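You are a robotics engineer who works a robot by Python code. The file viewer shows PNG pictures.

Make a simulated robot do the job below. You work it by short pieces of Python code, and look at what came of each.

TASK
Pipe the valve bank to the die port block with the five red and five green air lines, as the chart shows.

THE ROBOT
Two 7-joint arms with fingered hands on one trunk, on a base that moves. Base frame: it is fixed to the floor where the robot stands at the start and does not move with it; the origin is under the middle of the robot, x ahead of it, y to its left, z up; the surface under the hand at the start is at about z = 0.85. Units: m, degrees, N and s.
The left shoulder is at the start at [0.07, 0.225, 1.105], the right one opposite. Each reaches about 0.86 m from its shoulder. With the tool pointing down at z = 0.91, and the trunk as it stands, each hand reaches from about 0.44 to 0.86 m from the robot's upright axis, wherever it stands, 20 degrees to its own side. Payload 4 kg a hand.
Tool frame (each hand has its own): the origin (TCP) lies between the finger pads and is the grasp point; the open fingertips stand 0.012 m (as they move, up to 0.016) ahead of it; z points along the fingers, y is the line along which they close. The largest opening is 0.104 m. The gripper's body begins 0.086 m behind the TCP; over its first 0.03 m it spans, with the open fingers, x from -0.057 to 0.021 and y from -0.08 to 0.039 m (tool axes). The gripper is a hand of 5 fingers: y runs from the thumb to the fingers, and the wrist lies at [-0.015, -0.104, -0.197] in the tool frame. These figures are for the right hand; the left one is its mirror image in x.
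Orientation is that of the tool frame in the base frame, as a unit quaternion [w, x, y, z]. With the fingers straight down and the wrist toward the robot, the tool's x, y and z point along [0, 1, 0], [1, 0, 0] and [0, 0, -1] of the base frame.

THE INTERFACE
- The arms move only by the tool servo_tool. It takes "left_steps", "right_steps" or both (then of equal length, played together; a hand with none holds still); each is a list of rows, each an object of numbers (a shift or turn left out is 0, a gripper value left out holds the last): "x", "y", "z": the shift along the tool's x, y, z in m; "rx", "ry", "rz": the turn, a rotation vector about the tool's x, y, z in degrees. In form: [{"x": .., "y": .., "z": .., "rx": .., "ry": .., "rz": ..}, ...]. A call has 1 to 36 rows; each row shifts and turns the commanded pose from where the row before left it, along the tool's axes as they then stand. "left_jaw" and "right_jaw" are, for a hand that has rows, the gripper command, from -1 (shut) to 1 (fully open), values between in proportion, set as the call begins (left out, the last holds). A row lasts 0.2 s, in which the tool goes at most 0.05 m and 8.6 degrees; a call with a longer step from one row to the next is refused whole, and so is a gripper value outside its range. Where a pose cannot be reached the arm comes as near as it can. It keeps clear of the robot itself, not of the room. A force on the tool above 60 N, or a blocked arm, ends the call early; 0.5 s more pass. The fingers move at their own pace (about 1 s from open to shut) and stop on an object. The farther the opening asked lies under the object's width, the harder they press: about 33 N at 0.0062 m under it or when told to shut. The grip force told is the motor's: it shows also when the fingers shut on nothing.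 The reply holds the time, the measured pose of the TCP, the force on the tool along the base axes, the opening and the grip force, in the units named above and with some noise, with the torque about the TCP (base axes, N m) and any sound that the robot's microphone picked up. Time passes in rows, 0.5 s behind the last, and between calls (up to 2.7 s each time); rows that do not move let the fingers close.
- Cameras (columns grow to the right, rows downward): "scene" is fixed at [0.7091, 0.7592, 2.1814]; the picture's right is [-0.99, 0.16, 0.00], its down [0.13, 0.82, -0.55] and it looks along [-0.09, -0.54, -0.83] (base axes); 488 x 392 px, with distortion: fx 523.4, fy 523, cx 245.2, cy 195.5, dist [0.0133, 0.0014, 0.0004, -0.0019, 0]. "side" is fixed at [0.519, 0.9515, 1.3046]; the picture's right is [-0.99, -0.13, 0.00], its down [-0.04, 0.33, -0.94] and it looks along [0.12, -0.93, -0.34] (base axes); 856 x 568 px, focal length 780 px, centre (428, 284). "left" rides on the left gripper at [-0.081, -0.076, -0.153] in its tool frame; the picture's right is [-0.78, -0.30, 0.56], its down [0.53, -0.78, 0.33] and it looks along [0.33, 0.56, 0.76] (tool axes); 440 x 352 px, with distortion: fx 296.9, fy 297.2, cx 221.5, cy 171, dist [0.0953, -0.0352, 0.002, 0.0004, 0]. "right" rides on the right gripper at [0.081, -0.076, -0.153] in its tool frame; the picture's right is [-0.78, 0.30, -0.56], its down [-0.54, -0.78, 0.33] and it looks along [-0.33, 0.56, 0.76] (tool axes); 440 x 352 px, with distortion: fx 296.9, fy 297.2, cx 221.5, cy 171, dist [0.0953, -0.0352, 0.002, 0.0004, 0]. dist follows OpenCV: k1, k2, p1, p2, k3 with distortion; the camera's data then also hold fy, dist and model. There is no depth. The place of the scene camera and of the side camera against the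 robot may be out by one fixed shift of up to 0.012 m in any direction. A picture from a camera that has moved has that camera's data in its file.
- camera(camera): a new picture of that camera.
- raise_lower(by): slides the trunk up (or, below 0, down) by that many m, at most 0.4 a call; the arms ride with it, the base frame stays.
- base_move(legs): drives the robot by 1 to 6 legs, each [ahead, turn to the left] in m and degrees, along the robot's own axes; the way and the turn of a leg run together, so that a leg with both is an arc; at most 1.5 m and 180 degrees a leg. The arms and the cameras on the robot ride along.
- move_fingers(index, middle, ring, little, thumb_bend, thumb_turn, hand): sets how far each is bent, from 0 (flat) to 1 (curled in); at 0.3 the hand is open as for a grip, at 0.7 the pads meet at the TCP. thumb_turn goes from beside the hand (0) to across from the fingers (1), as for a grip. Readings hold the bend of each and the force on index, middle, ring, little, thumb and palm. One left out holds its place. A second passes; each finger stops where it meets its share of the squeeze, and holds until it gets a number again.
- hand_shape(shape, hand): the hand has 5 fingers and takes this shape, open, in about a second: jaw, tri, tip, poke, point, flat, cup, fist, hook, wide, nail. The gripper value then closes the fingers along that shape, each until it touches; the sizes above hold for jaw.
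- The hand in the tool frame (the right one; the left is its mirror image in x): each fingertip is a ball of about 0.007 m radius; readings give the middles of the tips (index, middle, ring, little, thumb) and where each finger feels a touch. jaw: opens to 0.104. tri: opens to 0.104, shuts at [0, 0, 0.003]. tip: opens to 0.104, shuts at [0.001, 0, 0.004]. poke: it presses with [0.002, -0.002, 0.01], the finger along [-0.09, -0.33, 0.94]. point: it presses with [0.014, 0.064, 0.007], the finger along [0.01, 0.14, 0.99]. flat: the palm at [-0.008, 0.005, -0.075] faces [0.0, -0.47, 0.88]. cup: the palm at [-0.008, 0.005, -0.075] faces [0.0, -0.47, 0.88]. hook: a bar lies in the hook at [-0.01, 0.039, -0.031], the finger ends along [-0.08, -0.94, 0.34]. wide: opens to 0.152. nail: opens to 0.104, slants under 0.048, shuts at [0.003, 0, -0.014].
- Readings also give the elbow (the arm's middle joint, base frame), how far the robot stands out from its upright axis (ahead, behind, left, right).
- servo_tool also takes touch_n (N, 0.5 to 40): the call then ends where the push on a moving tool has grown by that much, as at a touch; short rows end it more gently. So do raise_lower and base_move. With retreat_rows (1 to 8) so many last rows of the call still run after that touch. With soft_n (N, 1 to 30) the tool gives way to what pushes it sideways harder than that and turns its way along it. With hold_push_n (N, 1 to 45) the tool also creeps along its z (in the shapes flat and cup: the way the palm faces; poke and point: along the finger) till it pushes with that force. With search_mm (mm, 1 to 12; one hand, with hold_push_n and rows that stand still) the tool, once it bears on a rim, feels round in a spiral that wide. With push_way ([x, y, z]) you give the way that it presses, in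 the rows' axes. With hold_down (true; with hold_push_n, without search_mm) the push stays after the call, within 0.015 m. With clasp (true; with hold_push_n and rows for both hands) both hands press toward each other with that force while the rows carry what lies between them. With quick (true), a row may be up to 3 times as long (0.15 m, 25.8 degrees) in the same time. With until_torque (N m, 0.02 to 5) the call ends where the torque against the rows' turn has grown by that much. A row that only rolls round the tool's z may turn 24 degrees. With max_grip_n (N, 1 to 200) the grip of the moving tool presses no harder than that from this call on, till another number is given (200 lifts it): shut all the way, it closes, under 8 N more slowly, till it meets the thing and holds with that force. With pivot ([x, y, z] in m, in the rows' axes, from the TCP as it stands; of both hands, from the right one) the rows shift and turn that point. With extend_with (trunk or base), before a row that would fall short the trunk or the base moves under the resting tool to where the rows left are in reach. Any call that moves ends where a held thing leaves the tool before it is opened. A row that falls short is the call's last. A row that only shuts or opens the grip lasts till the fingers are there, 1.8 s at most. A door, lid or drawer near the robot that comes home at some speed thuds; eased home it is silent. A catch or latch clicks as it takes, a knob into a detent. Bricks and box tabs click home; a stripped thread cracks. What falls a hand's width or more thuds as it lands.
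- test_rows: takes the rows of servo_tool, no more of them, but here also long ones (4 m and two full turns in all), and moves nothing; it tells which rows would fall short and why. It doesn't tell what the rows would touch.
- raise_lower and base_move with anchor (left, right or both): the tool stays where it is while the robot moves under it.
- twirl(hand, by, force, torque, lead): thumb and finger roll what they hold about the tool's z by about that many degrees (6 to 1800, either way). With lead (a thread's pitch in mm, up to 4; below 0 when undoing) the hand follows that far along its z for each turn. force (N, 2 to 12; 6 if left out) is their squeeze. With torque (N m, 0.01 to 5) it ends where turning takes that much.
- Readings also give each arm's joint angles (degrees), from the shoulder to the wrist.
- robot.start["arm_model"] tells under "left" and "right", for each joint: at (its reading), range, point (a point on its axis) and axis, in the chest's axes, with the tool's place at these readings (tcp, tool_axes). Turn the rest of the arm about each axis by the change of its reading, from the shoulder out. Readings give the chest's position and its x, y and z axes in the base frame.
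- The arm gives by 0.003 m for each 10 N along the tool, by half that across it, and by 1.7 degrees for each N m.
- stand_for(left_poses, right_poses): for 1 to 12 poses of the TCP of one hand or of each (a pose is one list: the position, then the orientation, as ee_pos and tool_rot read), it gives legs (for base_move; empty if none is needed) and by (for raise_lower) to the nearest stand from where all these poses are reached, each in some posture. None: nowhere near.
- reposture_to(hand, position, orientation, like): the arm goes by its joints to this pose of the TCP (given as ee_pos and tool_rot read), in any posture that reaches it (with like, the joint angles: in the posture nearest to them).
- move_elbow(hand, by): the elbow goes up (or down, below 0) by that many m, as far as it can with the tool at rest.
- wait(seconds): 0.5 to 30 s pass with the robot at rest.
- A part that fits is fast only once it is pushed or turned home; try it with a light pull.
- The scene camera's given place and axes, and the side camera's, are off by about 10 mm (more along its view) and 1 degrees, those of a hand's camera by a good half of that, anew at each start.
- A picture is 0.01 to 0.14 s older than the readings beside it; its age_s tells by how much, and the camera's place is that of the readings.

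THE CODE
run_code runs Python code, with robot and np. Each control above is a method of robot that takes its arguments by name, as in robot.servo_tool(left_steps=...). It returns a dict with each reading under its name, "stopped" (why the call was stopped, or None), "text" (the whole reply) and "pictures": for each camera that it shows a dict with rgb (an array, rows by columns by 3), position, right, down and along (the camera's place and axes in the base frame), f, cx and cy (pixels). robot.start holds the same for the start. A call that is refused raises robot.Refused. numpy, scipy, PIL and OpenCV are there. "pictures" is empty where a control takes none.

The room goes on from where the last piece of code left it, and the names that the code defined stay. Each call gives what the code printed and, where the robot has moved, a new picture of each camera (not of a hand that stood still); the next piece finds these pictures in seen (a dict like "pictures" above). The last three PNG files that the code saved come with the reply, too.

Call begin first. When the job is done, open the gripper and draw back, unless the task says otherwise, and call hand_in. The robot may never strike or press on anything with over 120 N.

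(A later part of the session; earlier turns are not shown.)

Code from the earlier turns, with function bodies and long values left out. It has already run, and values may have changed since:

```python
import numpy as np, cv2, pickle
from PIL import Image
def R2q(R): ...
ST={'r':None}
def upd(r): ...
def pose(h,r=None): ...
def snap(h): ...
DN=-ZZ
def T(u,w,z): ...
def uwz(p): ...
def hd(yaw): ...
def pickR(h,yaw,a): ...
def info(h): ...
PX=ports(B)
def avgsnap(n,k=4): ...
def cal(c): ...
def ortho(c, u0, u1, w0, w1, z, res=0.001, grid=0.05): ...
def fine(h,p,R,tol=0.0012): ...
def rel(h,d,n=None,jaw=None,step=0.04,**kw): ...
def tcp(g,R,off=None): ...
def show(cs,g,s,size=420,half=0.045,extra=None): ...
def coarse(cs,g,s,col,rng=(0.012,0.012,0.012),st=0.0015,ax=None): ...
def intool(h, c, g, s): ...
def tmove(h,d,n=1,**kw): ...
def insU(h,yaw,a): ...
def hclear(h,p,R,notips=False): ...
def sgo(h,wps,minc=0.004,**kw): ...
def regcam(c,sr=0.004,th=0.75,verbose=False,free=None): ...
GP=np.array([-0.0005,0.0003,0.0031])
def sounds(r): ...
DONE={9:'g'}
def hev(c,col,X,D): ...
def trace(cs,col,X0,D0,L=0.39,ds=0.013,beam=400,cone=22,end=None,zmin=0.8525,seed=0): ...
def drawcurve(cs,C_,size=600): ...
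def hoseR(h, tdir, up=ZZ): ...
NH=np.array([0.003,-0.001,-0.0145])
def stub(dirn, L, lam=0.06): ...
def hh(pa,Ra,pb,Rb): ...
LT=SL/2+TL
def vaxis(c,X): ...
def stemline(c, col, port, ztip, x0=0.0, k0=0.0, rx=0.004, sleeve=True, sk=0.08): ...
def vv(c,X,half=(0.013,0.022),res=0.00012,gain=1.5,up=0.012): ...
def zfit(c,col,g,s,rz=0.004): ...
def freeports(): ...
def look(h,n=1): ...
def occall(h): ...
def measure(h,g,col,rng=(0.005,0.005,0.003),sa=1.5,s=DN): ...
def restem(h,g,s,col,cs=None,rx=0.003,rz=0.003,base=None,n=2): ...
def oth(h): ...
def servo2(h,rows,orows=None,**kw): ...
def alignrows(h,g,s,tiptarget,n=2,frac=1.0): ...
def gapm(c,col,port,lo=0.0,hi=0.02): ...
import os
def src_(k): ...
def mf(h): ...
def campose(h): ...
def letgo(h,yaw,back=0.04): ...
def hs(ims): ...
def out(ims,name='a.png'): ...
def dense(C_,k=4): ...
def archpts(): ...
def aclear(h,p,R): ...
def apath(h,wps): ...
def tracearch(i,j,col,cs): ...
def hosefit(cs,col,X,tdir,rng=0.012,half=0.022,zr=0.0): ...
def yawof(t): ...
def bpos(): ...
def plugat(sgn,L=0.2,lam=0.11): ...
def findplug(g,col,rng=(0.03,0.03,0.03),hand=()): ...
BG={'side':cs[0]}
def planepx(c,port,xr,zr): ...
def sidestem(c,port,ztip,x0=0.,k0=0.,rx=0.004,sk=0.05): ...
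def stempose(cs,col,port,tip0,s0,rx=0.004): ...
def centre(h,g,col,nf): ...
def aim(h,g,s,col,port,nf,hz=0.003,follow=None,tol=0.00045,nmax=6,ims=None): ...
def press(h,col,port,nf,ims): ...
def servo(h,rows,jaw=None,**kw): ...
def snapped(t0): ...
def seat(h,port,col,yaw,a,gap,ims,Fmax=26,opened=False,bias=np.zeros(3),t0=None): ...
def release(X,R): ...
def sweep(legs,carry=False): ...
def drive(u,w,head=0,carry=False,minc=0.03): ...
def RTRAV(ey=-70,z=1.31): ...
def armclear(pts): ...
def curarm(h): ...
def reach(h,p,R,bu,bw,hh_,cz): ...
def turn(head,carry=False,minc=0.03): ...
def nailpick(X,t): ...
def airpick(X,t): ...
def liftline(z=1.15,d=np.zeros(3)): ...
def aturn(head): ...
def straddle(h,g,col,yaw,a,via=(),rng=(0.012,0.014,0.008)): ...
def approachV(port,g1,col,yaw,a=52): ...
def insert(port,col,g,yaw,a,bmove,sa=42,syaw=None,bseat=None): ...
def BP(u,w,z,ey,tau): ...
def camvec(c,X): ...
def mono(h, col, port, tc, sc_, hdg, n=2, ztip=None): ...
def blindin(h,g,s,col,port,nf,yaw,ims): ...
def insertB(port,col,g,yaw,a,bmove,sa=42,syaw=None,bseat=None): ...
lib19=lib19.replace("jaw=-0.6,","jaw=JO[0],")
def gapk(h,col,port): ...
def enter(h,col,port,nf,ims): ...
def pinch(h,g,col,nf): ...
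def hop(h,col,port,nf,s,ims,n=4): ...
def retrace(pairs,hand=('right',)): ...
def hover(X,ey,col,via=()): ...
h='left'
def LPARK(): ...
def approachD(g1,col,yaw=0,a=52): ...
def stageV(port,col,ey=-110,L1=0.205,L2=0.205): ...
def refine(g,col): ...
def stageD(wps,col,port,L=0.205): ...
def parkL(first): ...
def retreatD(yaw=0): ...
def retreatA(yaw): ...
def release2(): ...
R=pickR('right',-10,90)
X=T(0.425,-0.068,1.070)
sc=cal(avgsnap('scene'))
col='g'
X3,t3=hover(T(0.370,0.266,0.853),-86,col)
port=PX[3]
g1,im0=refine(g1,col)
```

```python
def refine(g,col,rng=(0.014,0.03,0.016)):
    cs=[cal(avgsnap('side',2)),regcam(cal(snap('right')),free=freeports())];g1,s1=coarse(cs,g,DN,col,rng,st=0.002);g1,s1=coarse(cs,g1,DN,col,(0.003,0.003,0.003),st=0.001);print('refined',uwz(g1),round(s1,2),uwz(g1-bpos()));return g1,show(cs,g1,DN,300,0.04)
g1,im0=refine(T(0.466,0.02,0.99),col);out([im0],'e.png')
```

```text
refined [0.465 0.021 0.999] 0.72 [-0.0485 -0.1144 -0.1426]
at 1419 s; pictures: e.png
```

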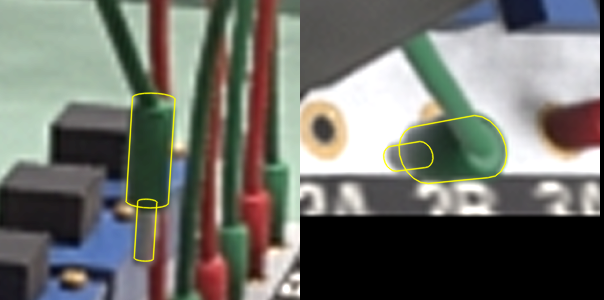

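```python
yaw,a=-25,51
g2,s2,gt,st_,ims=approachV(port,g1,col,yaw,a);out(ims,'c.png');p,R=pose('right');print(hh(port+[0,0,0.04]-insU(h,-28,42)@GP,insU(h,-28,42),p+T(0,-0.02,-0.028),R))
ok,gap=insert(port,col,g2,yaw,a,lambda e:e+T(-0.001,-0.012,-0.004),syaw=-28)
```

```text
arch clearance (0.023, 'rpip', array([ 0.481, -0.077,  0.977]))
  t 1428.3 sleeve [ 0.4778 -0.0274  0.9383] [-0.0312  0.0777] tool [0.0174 0.02   0.044 ] 0.48 [127, 48] 0.74
  restem [ 0.4768 -0.026   0.9396] [(1.6, -0.05, 3.21), (-0.1, -0.02, 0.055)]
  t 1431.4 sleeve [ 0.477  -0.0262  0.9391] [0.0052 0.0339] n,y,s: -0.0003 0.0008 0.0005 [(0.8, -0.03, 3.207), (0.5, -0.01, 0.062)]
(0.016, 'palm4', 'tmcp')
  pinched t 1433.8 [4.8, 0.1, 0.0, 0.0, 4.8, 0.0] 0.0066 noff 0.0005 [ 0.4789 -0.0277  0.9376] [ 0.0549 -0.0396] [(1.0, -0.01, 2.207), (3.0, -0.07, 0.03)] goff -0.0021
  t 1435.1 tip [-1.27  6.28  4.19] s [0.056 0.09 ] noff 0.0006 [(3.1, -0.1, 2.528), (-0.1, -0.06, 0.08)]
  t 1437.3 tip [ 0.39 -1.01  2.29] s [0.013 0.029] noff 0.0007 [(-0.35, -0.03, 2.676), (0.2, -0.02, 0.041)]
  t 1439.0 tip [0.04 1.2  1.74] s [-0.011  0.066] noff 0.001 [(0.8, -0.04, 2.717), (0.26, 0.0, 0.032)]
  t 1439.9 tip [-0.34 -0.47  2.03] s [ 0.02  -0.035] noff 0.0003 [(-0.56, 0.01, 2.604), (-0.42, -0.01, 0.038)]
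  clear (0.028, 'die', 'cam') (0.015, 'rpip', array([ 0.48 , -0.075,  0.964]))
STOPPED: stopped in row 9 (left hand): the force on the tool changed by as much as was asked; the comman
  enter t 1442.4 gap 0.0101 est 0.0099 [-0.2  0.   0.7] 0.0005
  press 1443.7 gap 0.0100 [-0.21 -0.29  3.02] [12.9, 0.1, 0.1, 0.0, 12.5, 0.1] -0.0006 []
  press 1444.4 gap 0.0074 [-0.27 -0.79  3.01] [13.1, 0.0, 0.0, 0.0, 12.3, 0.1] -0.0009 []
  press 1445.7 gap 0.0066 [-0.86  0.43  6.99] [12.6, 0.0, 0.0, 0.0, 13.3, 0.0] -0.001 []
  shoulder err [ 0.7 -0.3  0.5] shut [1.0, 0.1, 0.1, 0.0, 1.0, 0.0] 0.0 [0.2  0.68 0.91] noff 0.0007
   1453.4 [-0.2  0.5 38.6] gap 0.0069 [-0.5  1.3  8.5] [2.5, 0.0, 0.1, 0.1, 2.6, 0.0] 0.0 []
   1454.1 [-0.9  0.2 36.7] gap 0.0069 [-1.3  2.  13.6] [5.1, 0.0, 0.1, 0.0, 4.3, 0.1] 0.0 []
   1454.9 [-1.1  0.3 35.6] gap 0.0067 [-2.1  2.8 16.1] [7.5, 0.1, 0.0, 0.0, 5.3, 0.0] 0.0 []
   1455.6 [-3.2  1.7 31.7] gap 0.0061 [-2.3  3.5 17. ] [6.5, 0.1, 0.0, 0.1, 9.6, 0.0] 0.0003 []
   1457.0 [-3.1  2.2 29.7] gap 0.0062 [-4.   4.1 17.1] [7.2, 0.0, 0.0, 0.1, 11.2, 0.0] 0.0003 []
   1457.7 [-3.8  3.8 27. ] gap 0.0061 [-3.1  3.9 18. ] [7.5, 0.0, 0.0, 0.0, 13.3, 0.1] 0.0005 []
   1458.4 [-4.1  4.3 25.3] gap 0.0059 [-3.4  4.3 19.7] [7.7, 0.1, 0.1, 0.0, 15.0, 0.0] 0.0005 []
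  seat False gap 0.0046
at 1462 s; pictures: scene, right, left, side, c.png, b.png, a.png
```

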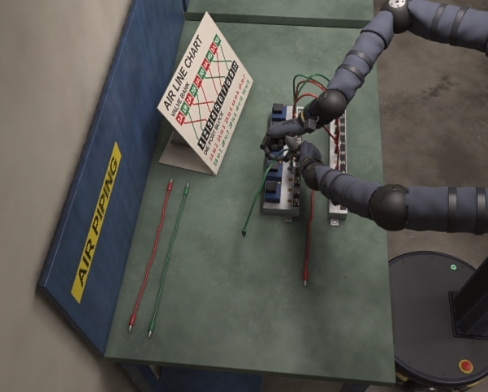

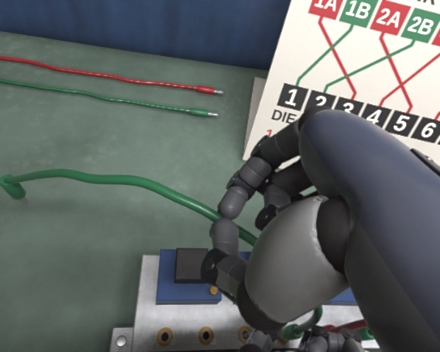

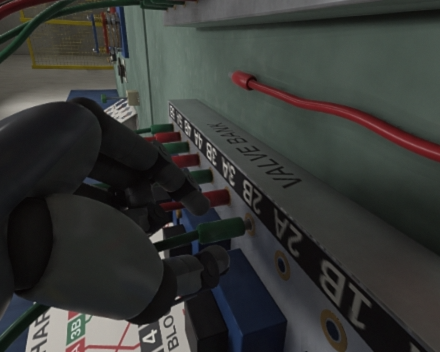

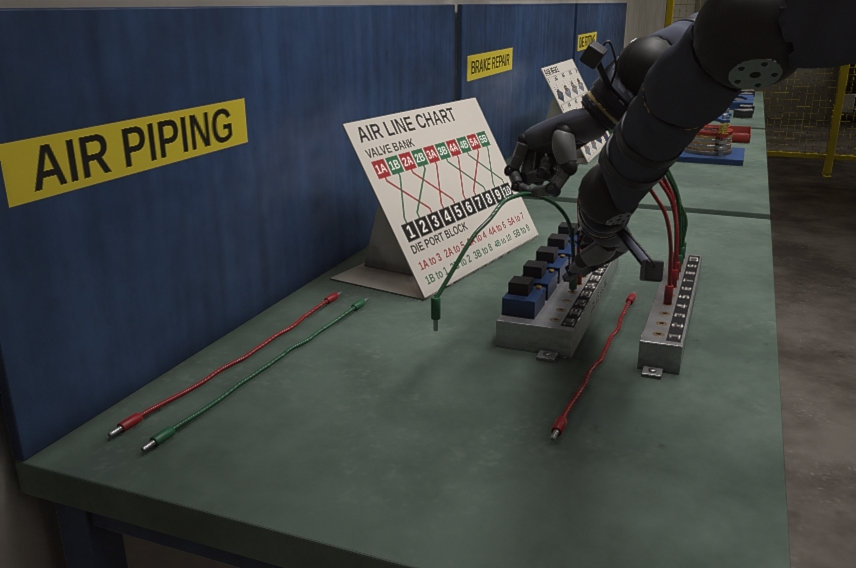

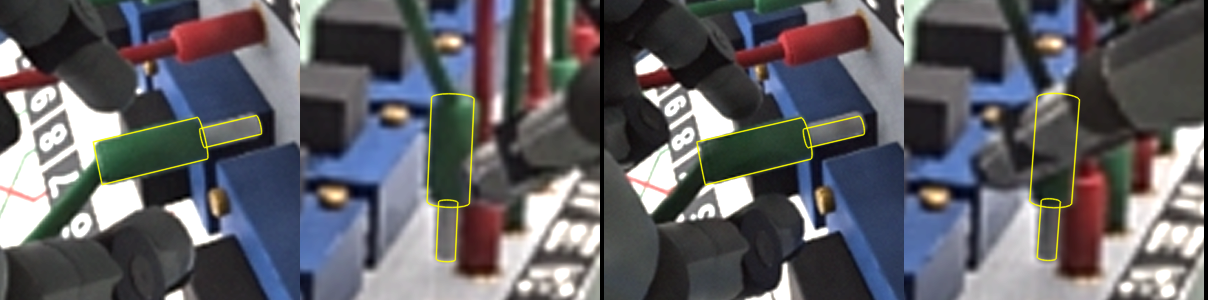

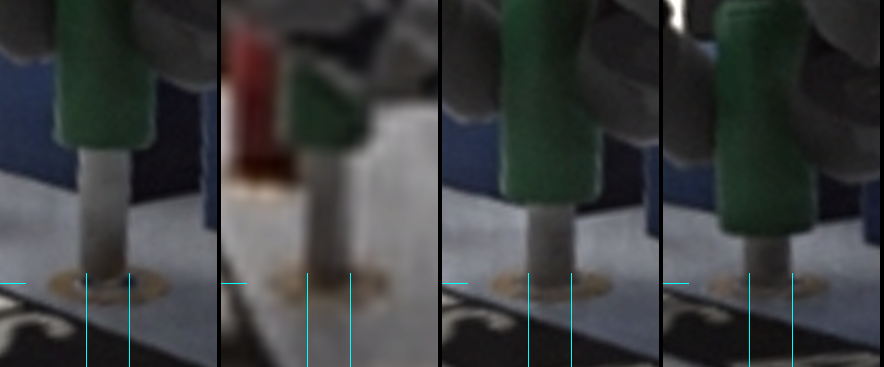

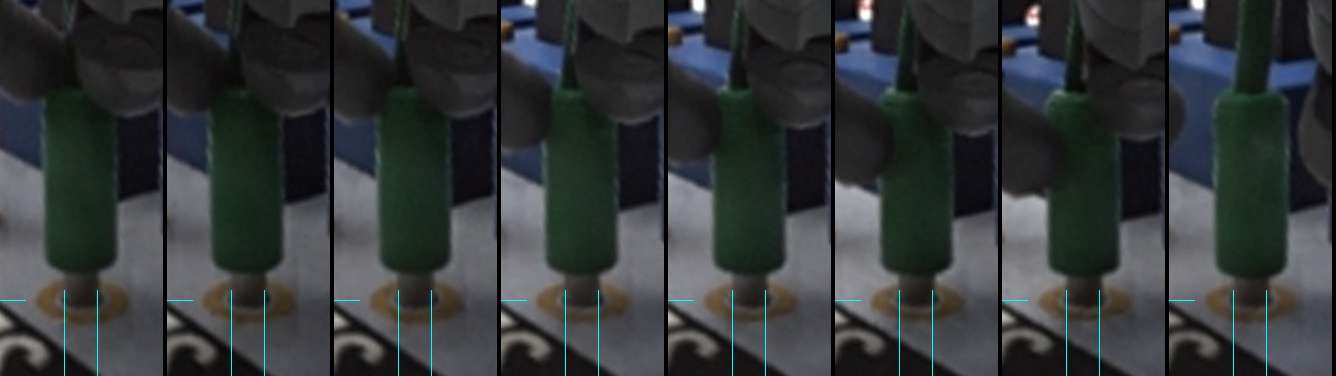

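```python
print(uwz(bpos()-port),hh(*pose('left'),*pose('right')));info('left')
rel('right',T(-0.004,0,0.014),n=2,touch_n=3)
ims=[];ok,gap=seat(h,port,col,-28,42,0.0058,ims,opened=True,bias=0.0015*hd(-28)+T(0,-0.0004,0));out(ims,'e.png')
```

```text
[0.0467 0.0869 0.1674] (0.028, 'palm4', 'tmcp')
left uwz [ 0.4701 -0.0279  0.9219] q [78.7, -2.4, -130.1, 57.8, 23.0, 13.0, 13.1] elb [0.2748 0.3238 1.2709] F [0.0, 0.4, 0.3] w 0.0214 ff [0.0, 0.0, 0.1, 0.0, 0.0, 0.1] chest [-0.1178  0.1317  1.3471]
  shoulder err [-0.4 -0.5  0.2] shut [2.4, 0.0, 0.0, 0.0, 0.4, 0.1] 0.0 [-0.07  0.56  1.45] noff -0.0004
   1468.3 [ 1.2 -1.2 37.8] gap 0.0057 [0.  0.9 9.6] [4.3, 0.0, 0.1, 0.0, 1.8, 0.0] 0.0 []
   1469.4 [ 1.6 -1.7 35.7] gap 0.0047 [-0.2  1.5 15.4] [6.1, 0.0, 0.0, 0.0, 3.1, 0.1] 0.0 []
   1470.5 [ 1.1 -1.  32.6] gap 0.0018 [-0.6  1.7 14.3] [6.4, 0.0, 0.0, 0.1, 1.6, 0.0] 0.0 ['heard: snap']
  seat True gap 0.0016
at 1473 s; pictures: scene, right, left, side, e.png
```

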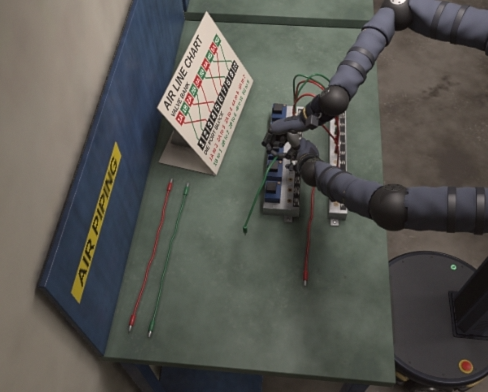

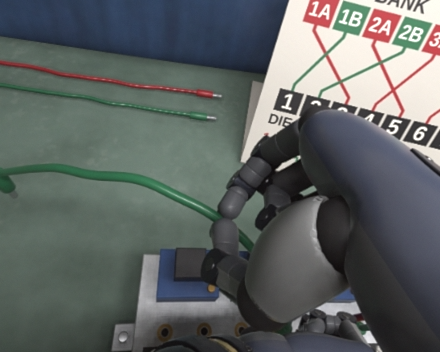

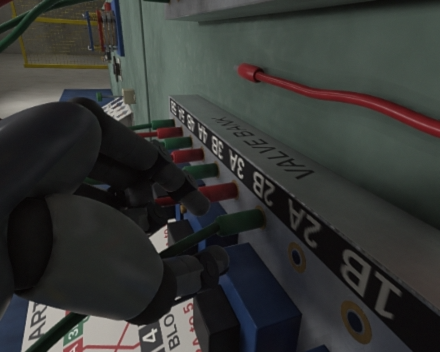

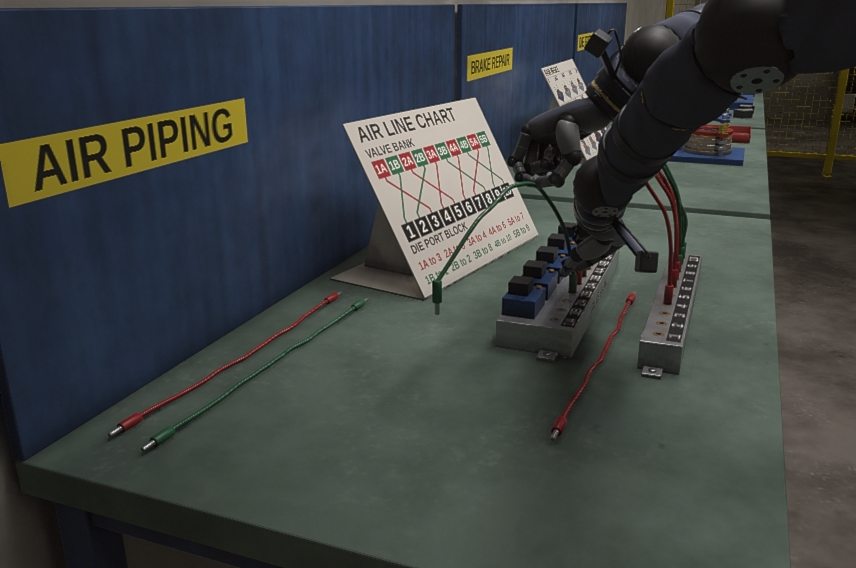

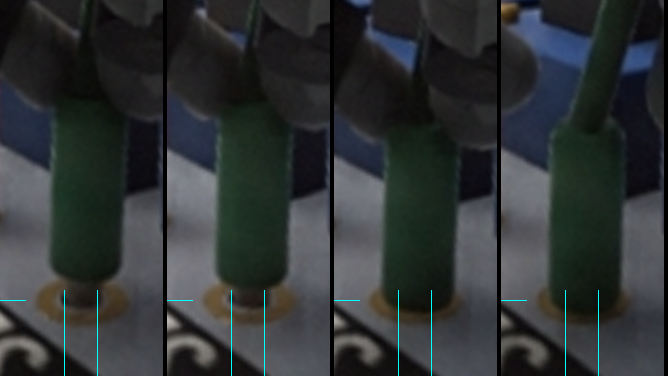

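```python
DONE[3]='g';retreatA(-28);BG['side']=cal(avgsnap('side',4));port=PX[11];print(uwz(bpos()),uwz(port));info('left')
lib19=lib19.replace("gp=port+[0,0,gap+SL+0.0045]+bias","gp=port+[0,0,gap+SL+0.0045]+(bias if bias.any() else 0.0008*hd(yaw))");open('lib19.py','w').write(lib19);exec(lib19)
g1=stageD([BP(0.50,0.035,1.08,-60,22),BP(0.48,0.015,1.08,-22,10),BP(0.482,0.012,1.078,-12,2)],col,port,0.217)
```

```text
park (0.034, 'imcp', array([ 0.349, -0.04 ,  0.985]))
[0.5182 0.0548 1.0715] [0.3413 0.0437 0.8903]
left uwz [0.2991 0.6306 1.2073] q [117.8, 114.9, -103.1, 115.5, 105.8, -57.8, -80.4] elb [-0.1477  0.6654  1.2849] F [0.3, 0.1, 0.7] w 0.0222 ff [0.0, 0.1, 0.0, 0.0, 0.0, 0.0] chest [-0.1163  0.1328  1.3464]
(0.049, 'tmcp', array([ 0.446, -0.071,  1.077]))
B [0.4819 0.0104 1.0783] [-0.3   0.33  0.06] [0.3238 0.0436 0.9344] [0.3248 0.0481 0.9284] 0.58 rel port [-0.0165  0.0043  0.0381] chord 0.211
at 1490 s; pictures: scene, right, left, side, d.png
```

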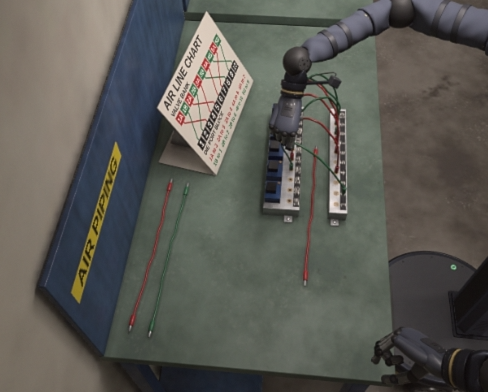

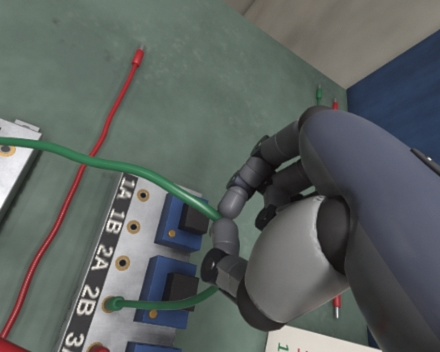

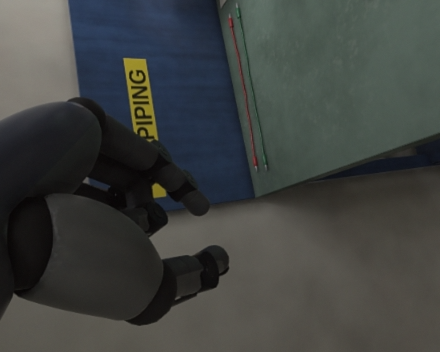

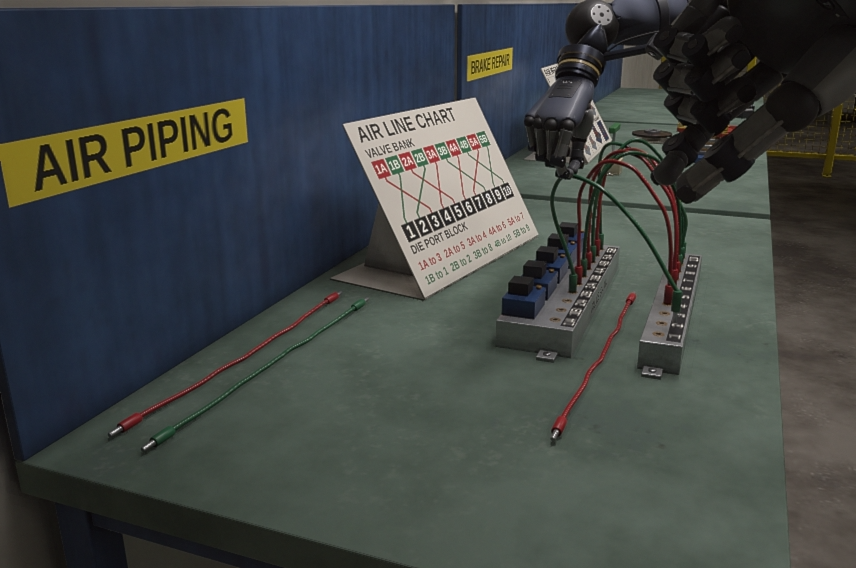

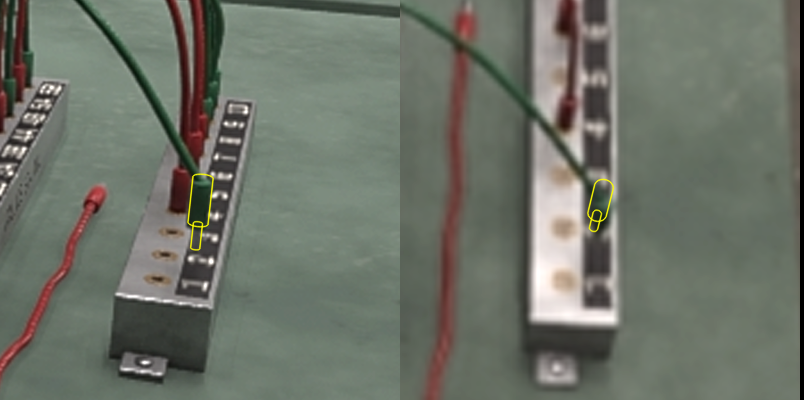

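```python
QL=[-43.0,58.6,57.3,114.5,97.0,-60.5,-83.8]
def fixL():
    p,R=pose('left');q=ST['r']['left_joint angles']
    if q[0]>50:
        r=upd(robot.reposture_to(hand='left',position=list(map(float,p)),orientation=R2q(R),like=QL));print('reposture',r['left_joint angles'],r['stopped'],sounds(r))
fixL()
g1=stageD([BP(0.482,0.012,1.08,-12,7)],col,port,0.217);yaw,a=0,52
g2,s2,gt,st_,ims=approachD(g1,col,yaw,a);out(ims,'c.png');info('left')
```

```text
reposture [70.5, 115.7, -69.9, 114.9, 126.2, -42.5, -90.5] None []
(0.048, 'tmcp', array([ 0.448, -0.072,  1.076]))
B [0.482  0.0125 1.0792] [-0.34  0.05 -0.06] [0.3182 0.0469 0.9447] [0.3192 0.0604 0.9427] 0.65 rel port [-0.0222  0.0167  0.0523] chord 0.209
  arch clearance (0.065, 'rpip', array([ 0.346, -0.037,  0.969]))
  t 1505.1 sleeve [0.3197 0.0641 0.9401] [0.0008 0.0073] tool [0.0174 0.0136 0.042 ] 0.29 [133, 63] 1.01
  restem [0.3212 0.0635 0.94  ] [(0.25, -0.01, 4.544), (-0.3, 0.07, 0.025)]
  t 1507.2 sleeve [0.3213 0.0635 0.94  ] [-0.0614  0.0367] n,y,s: -0.0006 -0.0001 -0.0007 [(0.25, -0.01, 4.365), (-1.7, 0.07, 0.032)]
left uwz [0.3197 0.0641 0.9425] q [38.4, 25.4, -88.8, 111.6, -13.4, -49.2, 0.1] elb [0.1447 0.4768 1.1033] F [0.2, 0.2, 0.7] w 0.0251 ff [0.0, 0.0, 0.0, 0.1, 0.0, 0.0] chest [-0.1171  0.1314  1.3416]
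at 1507 s; pictures: scene, right, left, side, d.png, c.png
```

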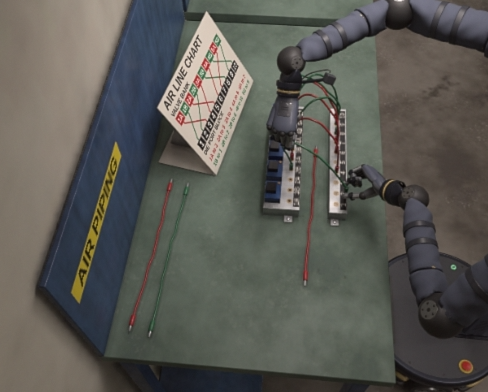

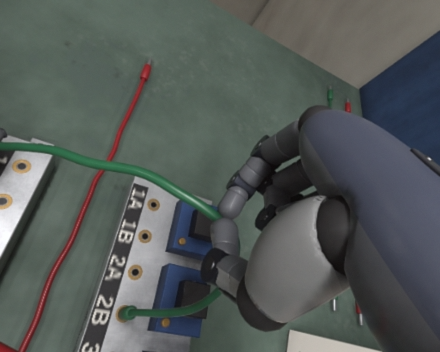

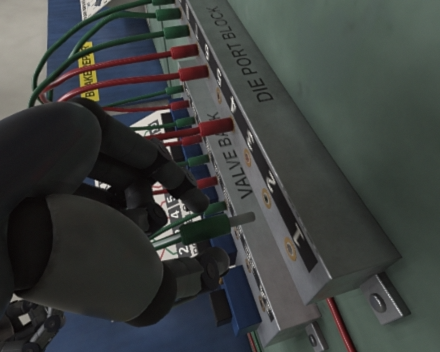

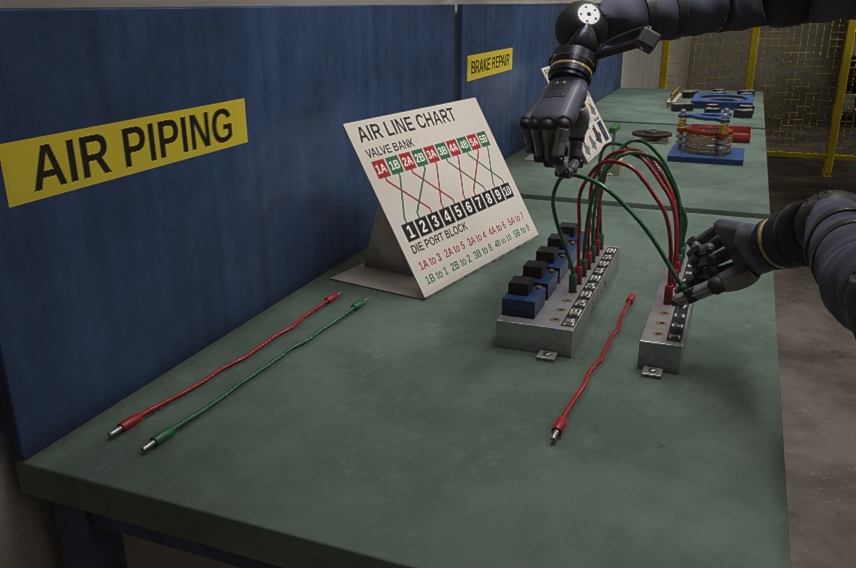

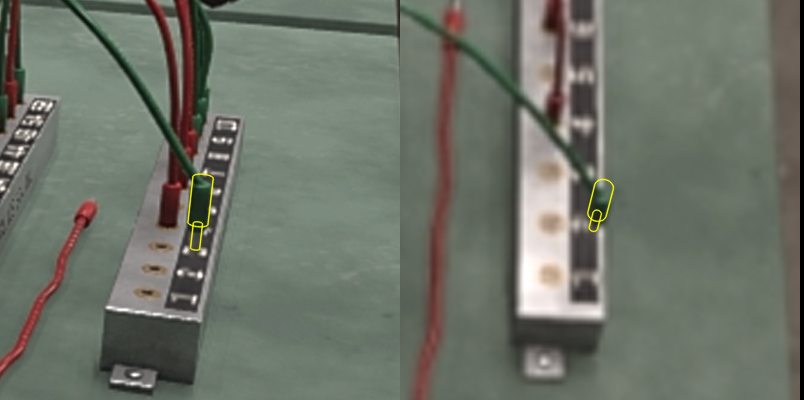

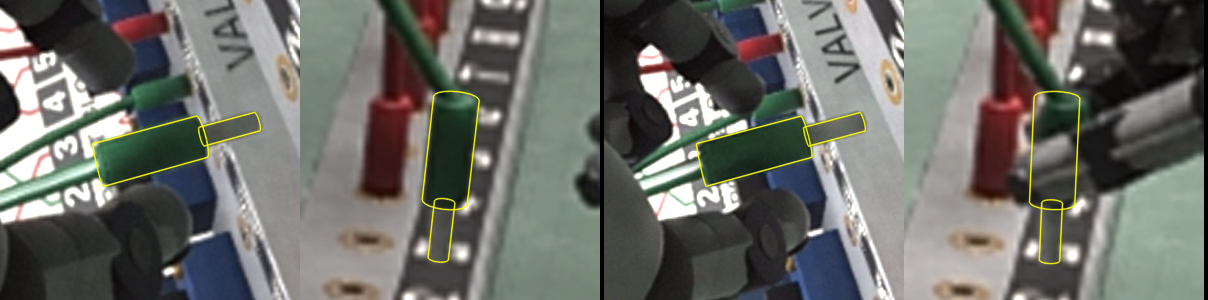

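```python
def centre(h,g,col,nf):
    for i in range(4):
        g,s,cs,q=restem(h,g,DN,col);g=g+(s-DN)*LT*np.array([0.8,0.8,0]);gt,st_=intool(h,cs[0],g,DN);e=gt-GP
        print('  t',ST['r']['time_s'],'sleeve',uwz(g),uwz(s)[:2],'n,y,s: %.4f %.4f %.4f'%(e@nf,e[1],e@st_),q)
        if abs(e@nf)<0.0007 and abs(e[1])<0.0015 and abs(e@st_)<0.002: break
        if i<3: tmove(h,e*0.85,1)
    return g,DN,gt,st_,cs
nf=insU(h,yaw,a).T@hd(yaw);g2,s2,gt,st_,cs=centre(h,T(0.3197,0.0641,0.940),col,nf)
ok,gap=insert(port,col,g2,yaw,a,lambda e:T(-0.008,-0.008,-0.014),bseat=T(-0.010,0,0.002))
```

```text
t 1507.2 sleeve [0.3198 0.0643 0.94  ] [-0.062   0.0268] n,y,s: -0.0021 -0.0008 -0.0007 [(0.15, 0.0, 4.312), (-0.3, 0.07, 0.032)]
  t 1507.7 sleeve [0.3198 0.0642 0.9401] [-0.062   0.0266] n,y,s: -0.0001 -0.0001 -0.0007 [(-0.05, 0.0, 4.443), (-0.3, 0.07, 0.033)]
  pinched t 1509.9 [4.6, 0.1, 0.1, 0.1, 4.7, 0.0] 0.0082 noff 0.0004 [0.3203 0.0624 0.9401] [0.0029 0.0498] [(0.0, -0.05, 3.091), (0.6, -0.01, 0.044)] goff 0.0008
  t 1511.4 tip [ 1.22 -1.72  3.69] s [0.033 0.016] noff 0.0002 [(-1.05, -0.03, 3.608), (1.1, -0.03, 0.048)]
  t 1512.0 tip [-1.82  0.4   2.8 ] s [0.002 0.03 ] noff 0.0005 [(-0.4, -0.03, 3.517), (-1.79, 0.01, 0.04)]
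  t 1512.5 tip [-1.21  1.04  1.22] s [-0.029  0.053] noff 0.0009 [(0.43, -0.04, 3.71), (-1.14, 0.03, 0.037)]
  t 1513.2 tip [-1.51 -0.47  2.42] s [-0.006  0.001] noff 0.001 [(-1.07, 0.0, 3.364), (-1.54, 0.01, 0.038)]
  clear (0.0253, 'die', 'ipip') (0.041, 'ipip', array([ 0.345, -0.03 ,  0.931]))
STOPPED: stopped in row 8 (left hand): the force on the tool changed by as much as was asked; the comman
  enter t 1515.3 gap 0.0106 est 0.0108 [ 0.7 -1.  -0.1] 0.0005
  press 1516.6 gap 0.0108 [-0.1  -0.39  3.93] [12.0, 0.0, 0.0, 0.1, 11.3, 0.1] 0.0005 []
  press 1517.3 gap 0.0070 [ 0.13 -0.61  3.22] [11.9, 0.0, 0.0, 0.0, 11.4, 0.0] 0.0005 []
  press 1518.0 gap 0.0058 [0.33 0.   6.85] [11.8, 0.0, 0.1, 0.1, 12.0, 0.0] 0.0008 []
  shoulder err [-0.2  0.2 -0.3] shut [3.1, 0.0, 0.0, 0.1, 1.1, 0.0] 0.0 [0.08 0.14 0.71] noff -0.0017
   1524.7 [ 1.2 -1.  37.9] gap 0.0054 [0.3 0.1 7.6] [4.0, 0.0, 0.1, 0.0, 2.7, 0.0] 0.0 []
   1525.8 [ 1.2 -1.2 36.5] gap 0.0046 [ 0.6  0.7 12.9] [6.8, 0.0, 0.0, 0.0, 4.3, 0.0] 0.0 []
   1526.9 [ 1.7 -1.3 32.3] gap 0.0009 [ 0.3  0.3 11.1] [6.9, 0.0, 0.0, 0.0, 3.5, 0.0] 0.0 ['heard: snap']
  seat True gap -0.0003
at 1530 s; pictures: scene, right, left, side, b.png, a.png
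```

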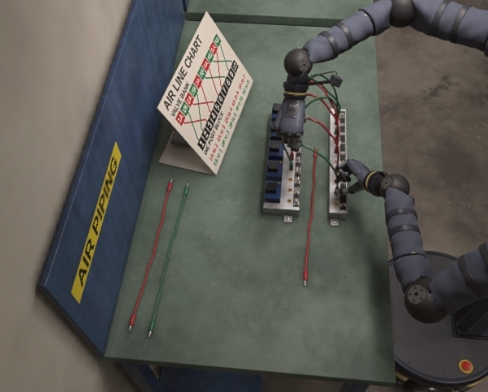

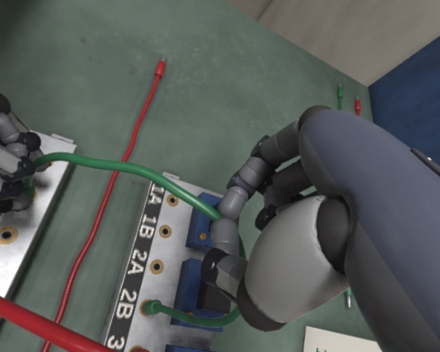

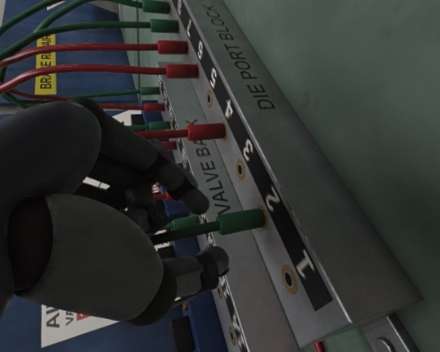

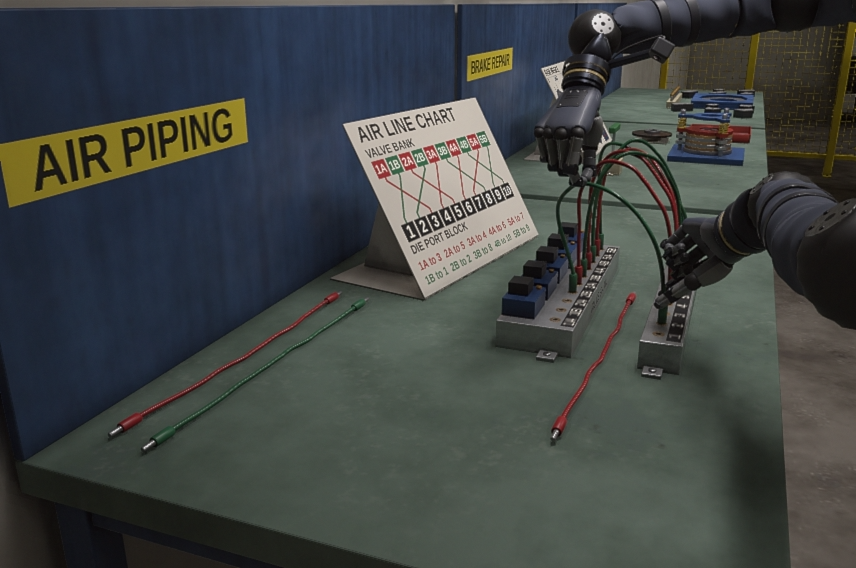

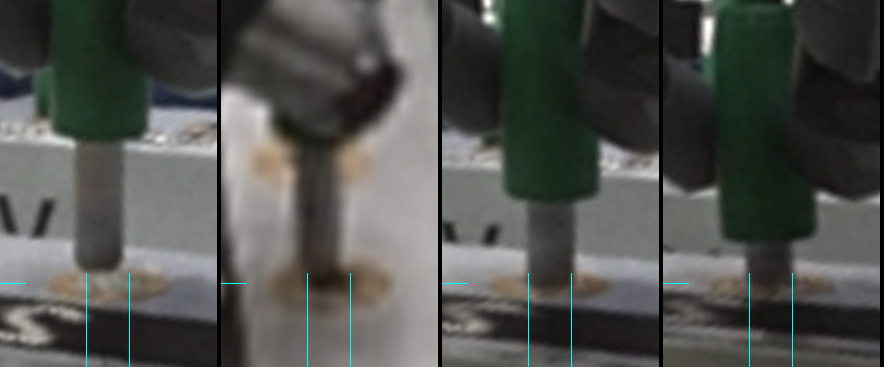

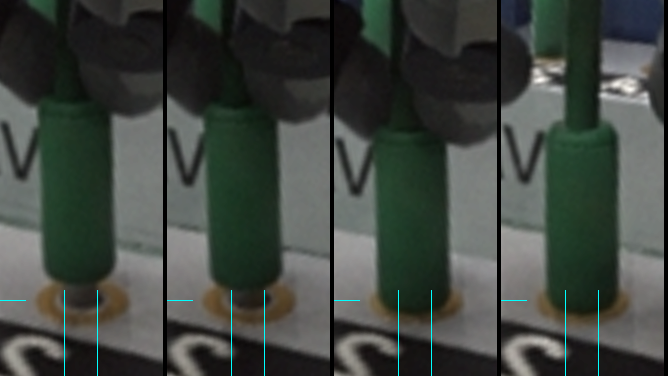

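```python
DONE[11]='g';retreatD()
R=pickR('right',-22,90);X=T(0.437,-0.016,1.070);print(aclear('right',tcp(X,R,NH),R))
release(X,R);upd(robot.wait(seconds=1));retrace([(3,11,'g')]);os.rename('a.png','f.png')
sgo('right',[RTRAV(-60,1.25)]);sc=cal(avgsnap('scene'));out([ortho(sc,0.30,0.55,-0.2,0.56,0.853,res=0.0007)],'d.png')
turn(25);col='r';X3,t3=hover(T(0.415,0.215,0.853),-92,col);R=pickR('right',-92,90);print(hclear('right',tcp(X3,R),R,True),curarm('right'))
```

```text
park (0.031, 'itip', array([0.341, 0.044, 0.918]))
(0.014, 'tmcp', array([ 0.424, -0.064,  1.079]))
B force [-0.8 -0.2  0.7]
[-0.2 -0.2 -0.4] []
3 11 1.99 apex [ 0.438 -0.004  1.075]
turn (0.175, 'arch') (array([-0.1153,  0.1316]), 25.621198097592593) None []
(0.122, 'palm3', array([0.352, 0.039, 1.   ]))
arm clearance 0.081
both [0.4132 0.2151 0.8615] -94.0 0.78 | flat [0.4165 0.2149 0.853 ] -96.0 0.76
(0.012, 'table', 'mpip') 0.081
at 1551 s; pictures: scene, right, left, side, f.png, d.png, a.png
```

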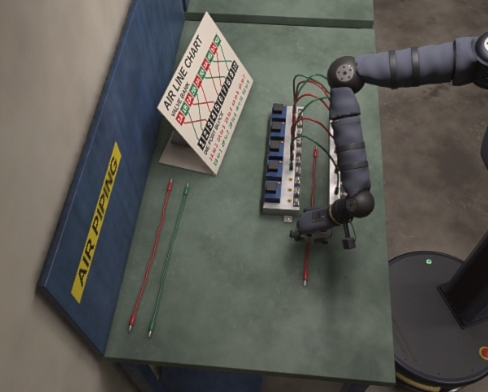

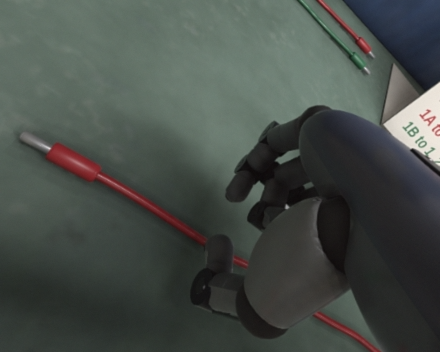

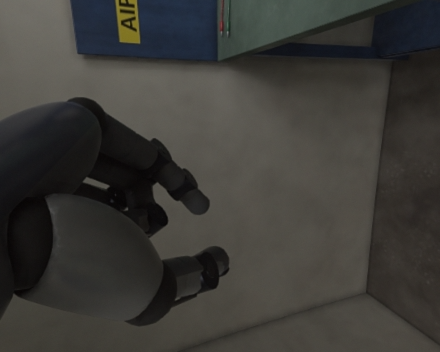

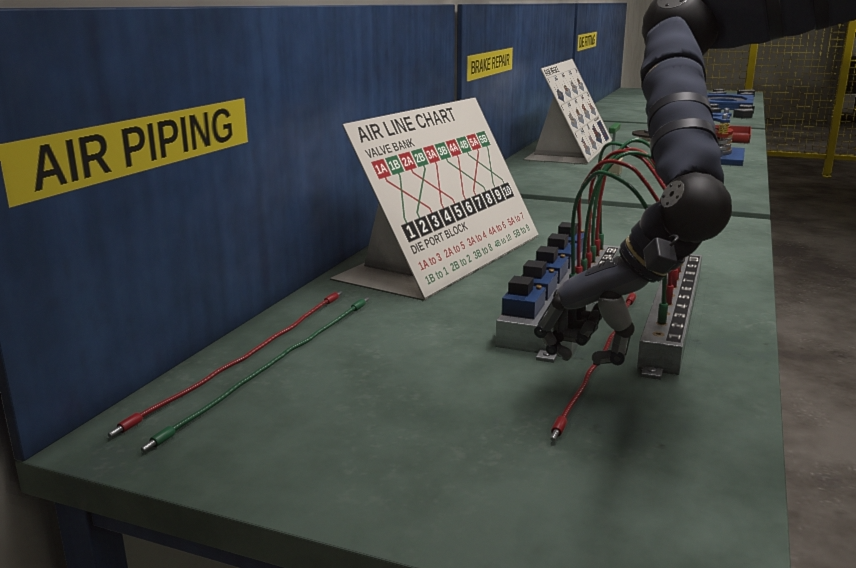

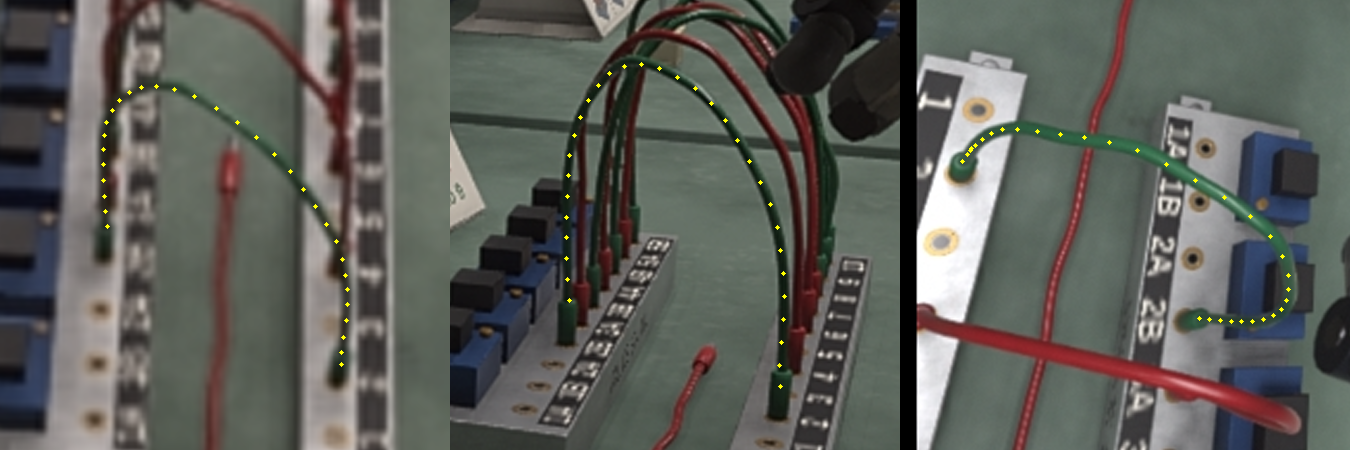

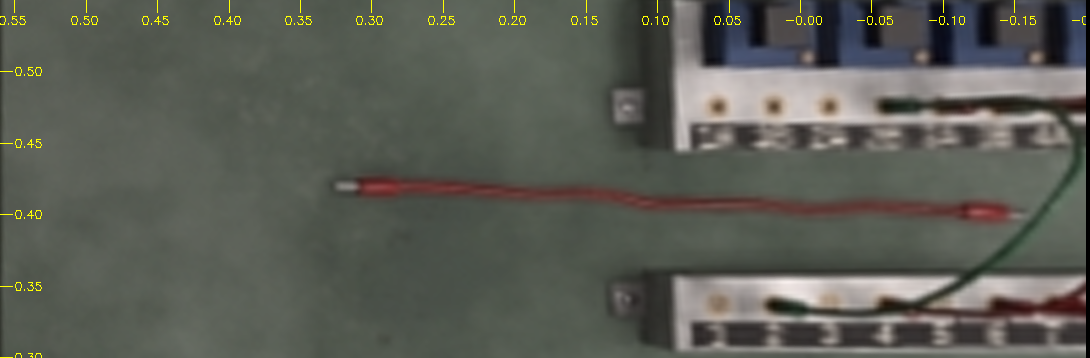

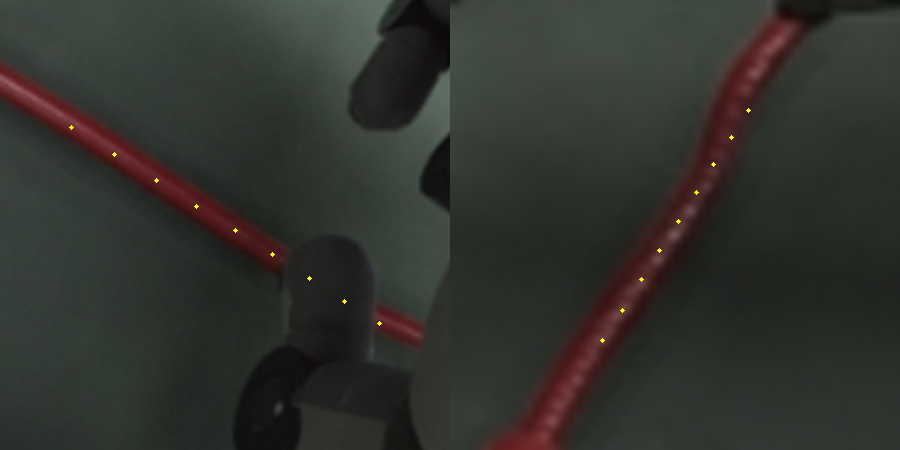

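```python
nailpick(T(0.4165,0.215,0.853),hd(-94));os.rename('a.png','f.png');print(curarm('right'))
r=rel('right',T(0.0,0.17,-0.008),step=0.008,touch_n=4);print(mf('right'),sounds(r))
r=rel('right',[0,0,0.861-bpos()[2]],n=3,touch_n=2);r=servo('right',[{}]*4,jaw=-0.55,max_grip_n=200);rel('right',[0,0,0.12],step=0.02)
sc=cal(avgsnap('scene'));out([ortho(sc,0.30,0.55,-0.1,0.58,0.853,res=0.0006)],'d.png')
```

```text
STOPPED: stopped in row 6 (right hand): the force on the tool changed by as much as was asked; the comma
down [0.416  0.2158 0.859 ] [0.19 0.66 1.71]
0.0 [-0.11 -0.06  0.06] []
0.067
[-0.6  0.5 -0.5] []
at 1572 s; pictures: scene, right, side, f.png, d.png
```

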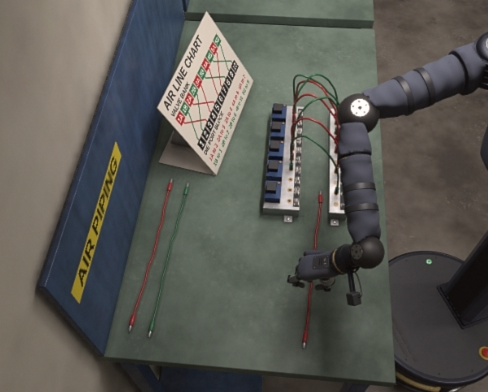

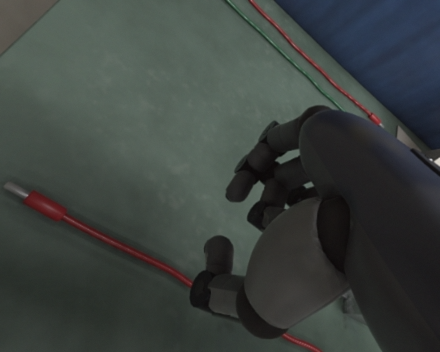

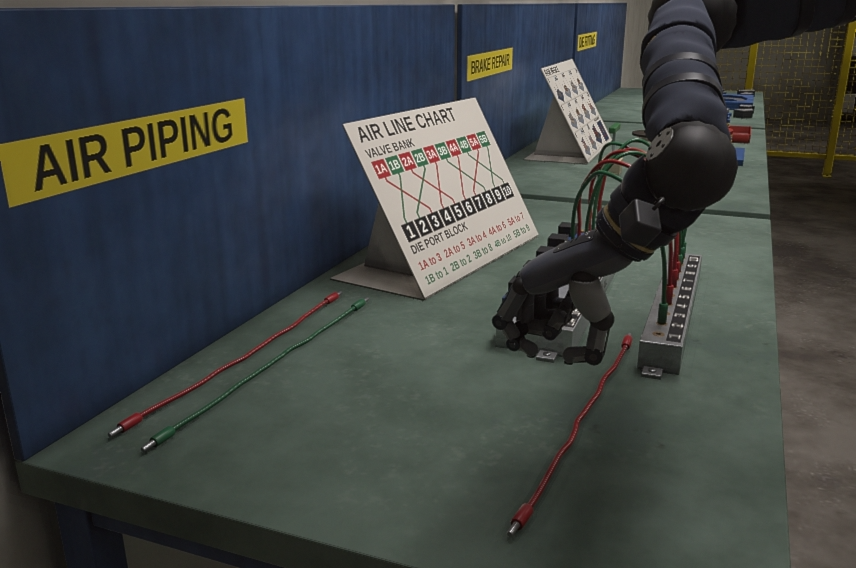

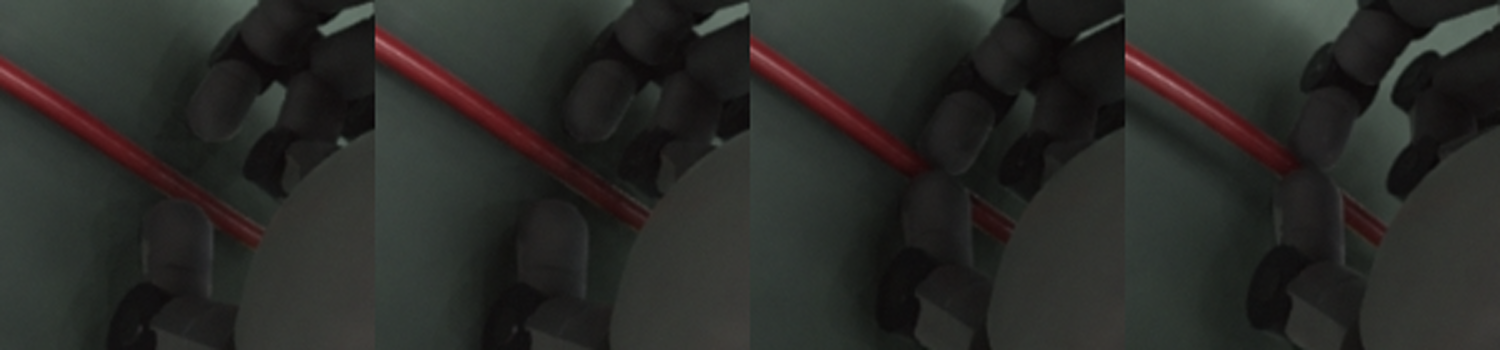

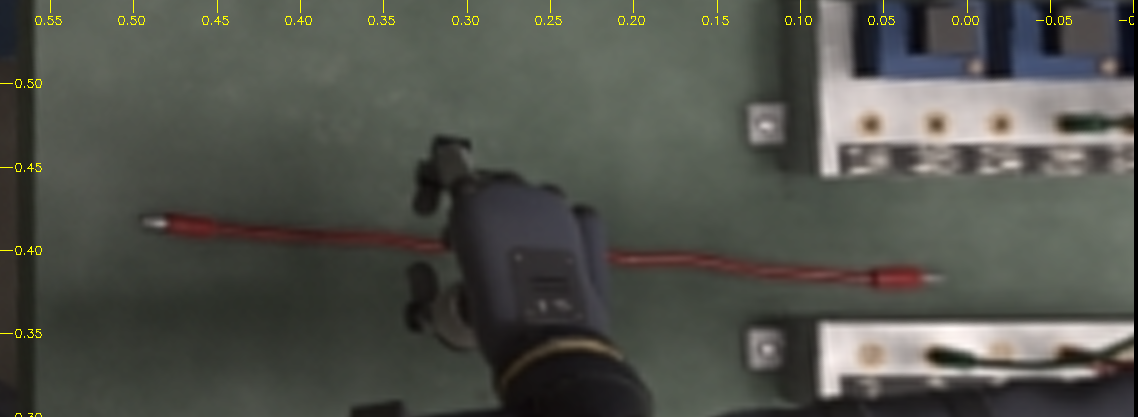

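```python
def hover(X,ey,col,via=(),top=0.16):
    R=pickR('right',ey,90);wps=list(via)+[(tcp(X+[0,0,top],R),R),(tcp(X+[0,0,0.05],R),R)];print(apath('right',wps))
    sgo('right',wps,jaw=-0.55,step=0.035);fine('right',*wps[-1],0.002);print('arm clearance',curarm('right'))
    c=regcam(cal(snap('right')),free=freeports());d=cal(avgsnap('side',3))
    X3,t3,s3=hosefit([c,d],col,X+[0,0,0.004],hd(ey),0.012,zr=0.009);X1,t1,s1=hosefit([c],col,X,hd(ey))
    print('both',uwz(X3),round(yawof(t3),1),round(s3,2),'| flat',uwz(X1),round(yawof(t1),1),round(s1,2))
    Image.fromarray(drawcurve([c,d],X1+np.linspace(-0.04,0.04,9)[:,None]*t1,450)).save('e.png');return X1,t1
X3,t3=hover(T(0.397,0.253,0.853),-94,col,top=0.12);assert abs(uwz(X3)[0]-0.397)<0.007
nailpick(X3,t3);os.rename('a.png','f.png');r=rel('right',T(0.005,0.03,0.06),step=0.012)
```

```text
(0.156, 'palm2', array([0.352, 0.039, 1.   ]))
arm clearance 0.093
both [0.3967 0.253  0.8625] -96.0 0.7 | flat [0.4006 0.2527 0.853 ] -98.0 0.69
STOPPED: stopped in row 6 (right hand): the force on the tool changed by as much as was asked; the comma
down [0.3979 0.2554 0.8576] [0.91 0.06 2.35]
0.0 [ 0.04  0.1  -0.6 ] []
at 1586 s; pictures: scene, right, side, e.png, f.png
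```

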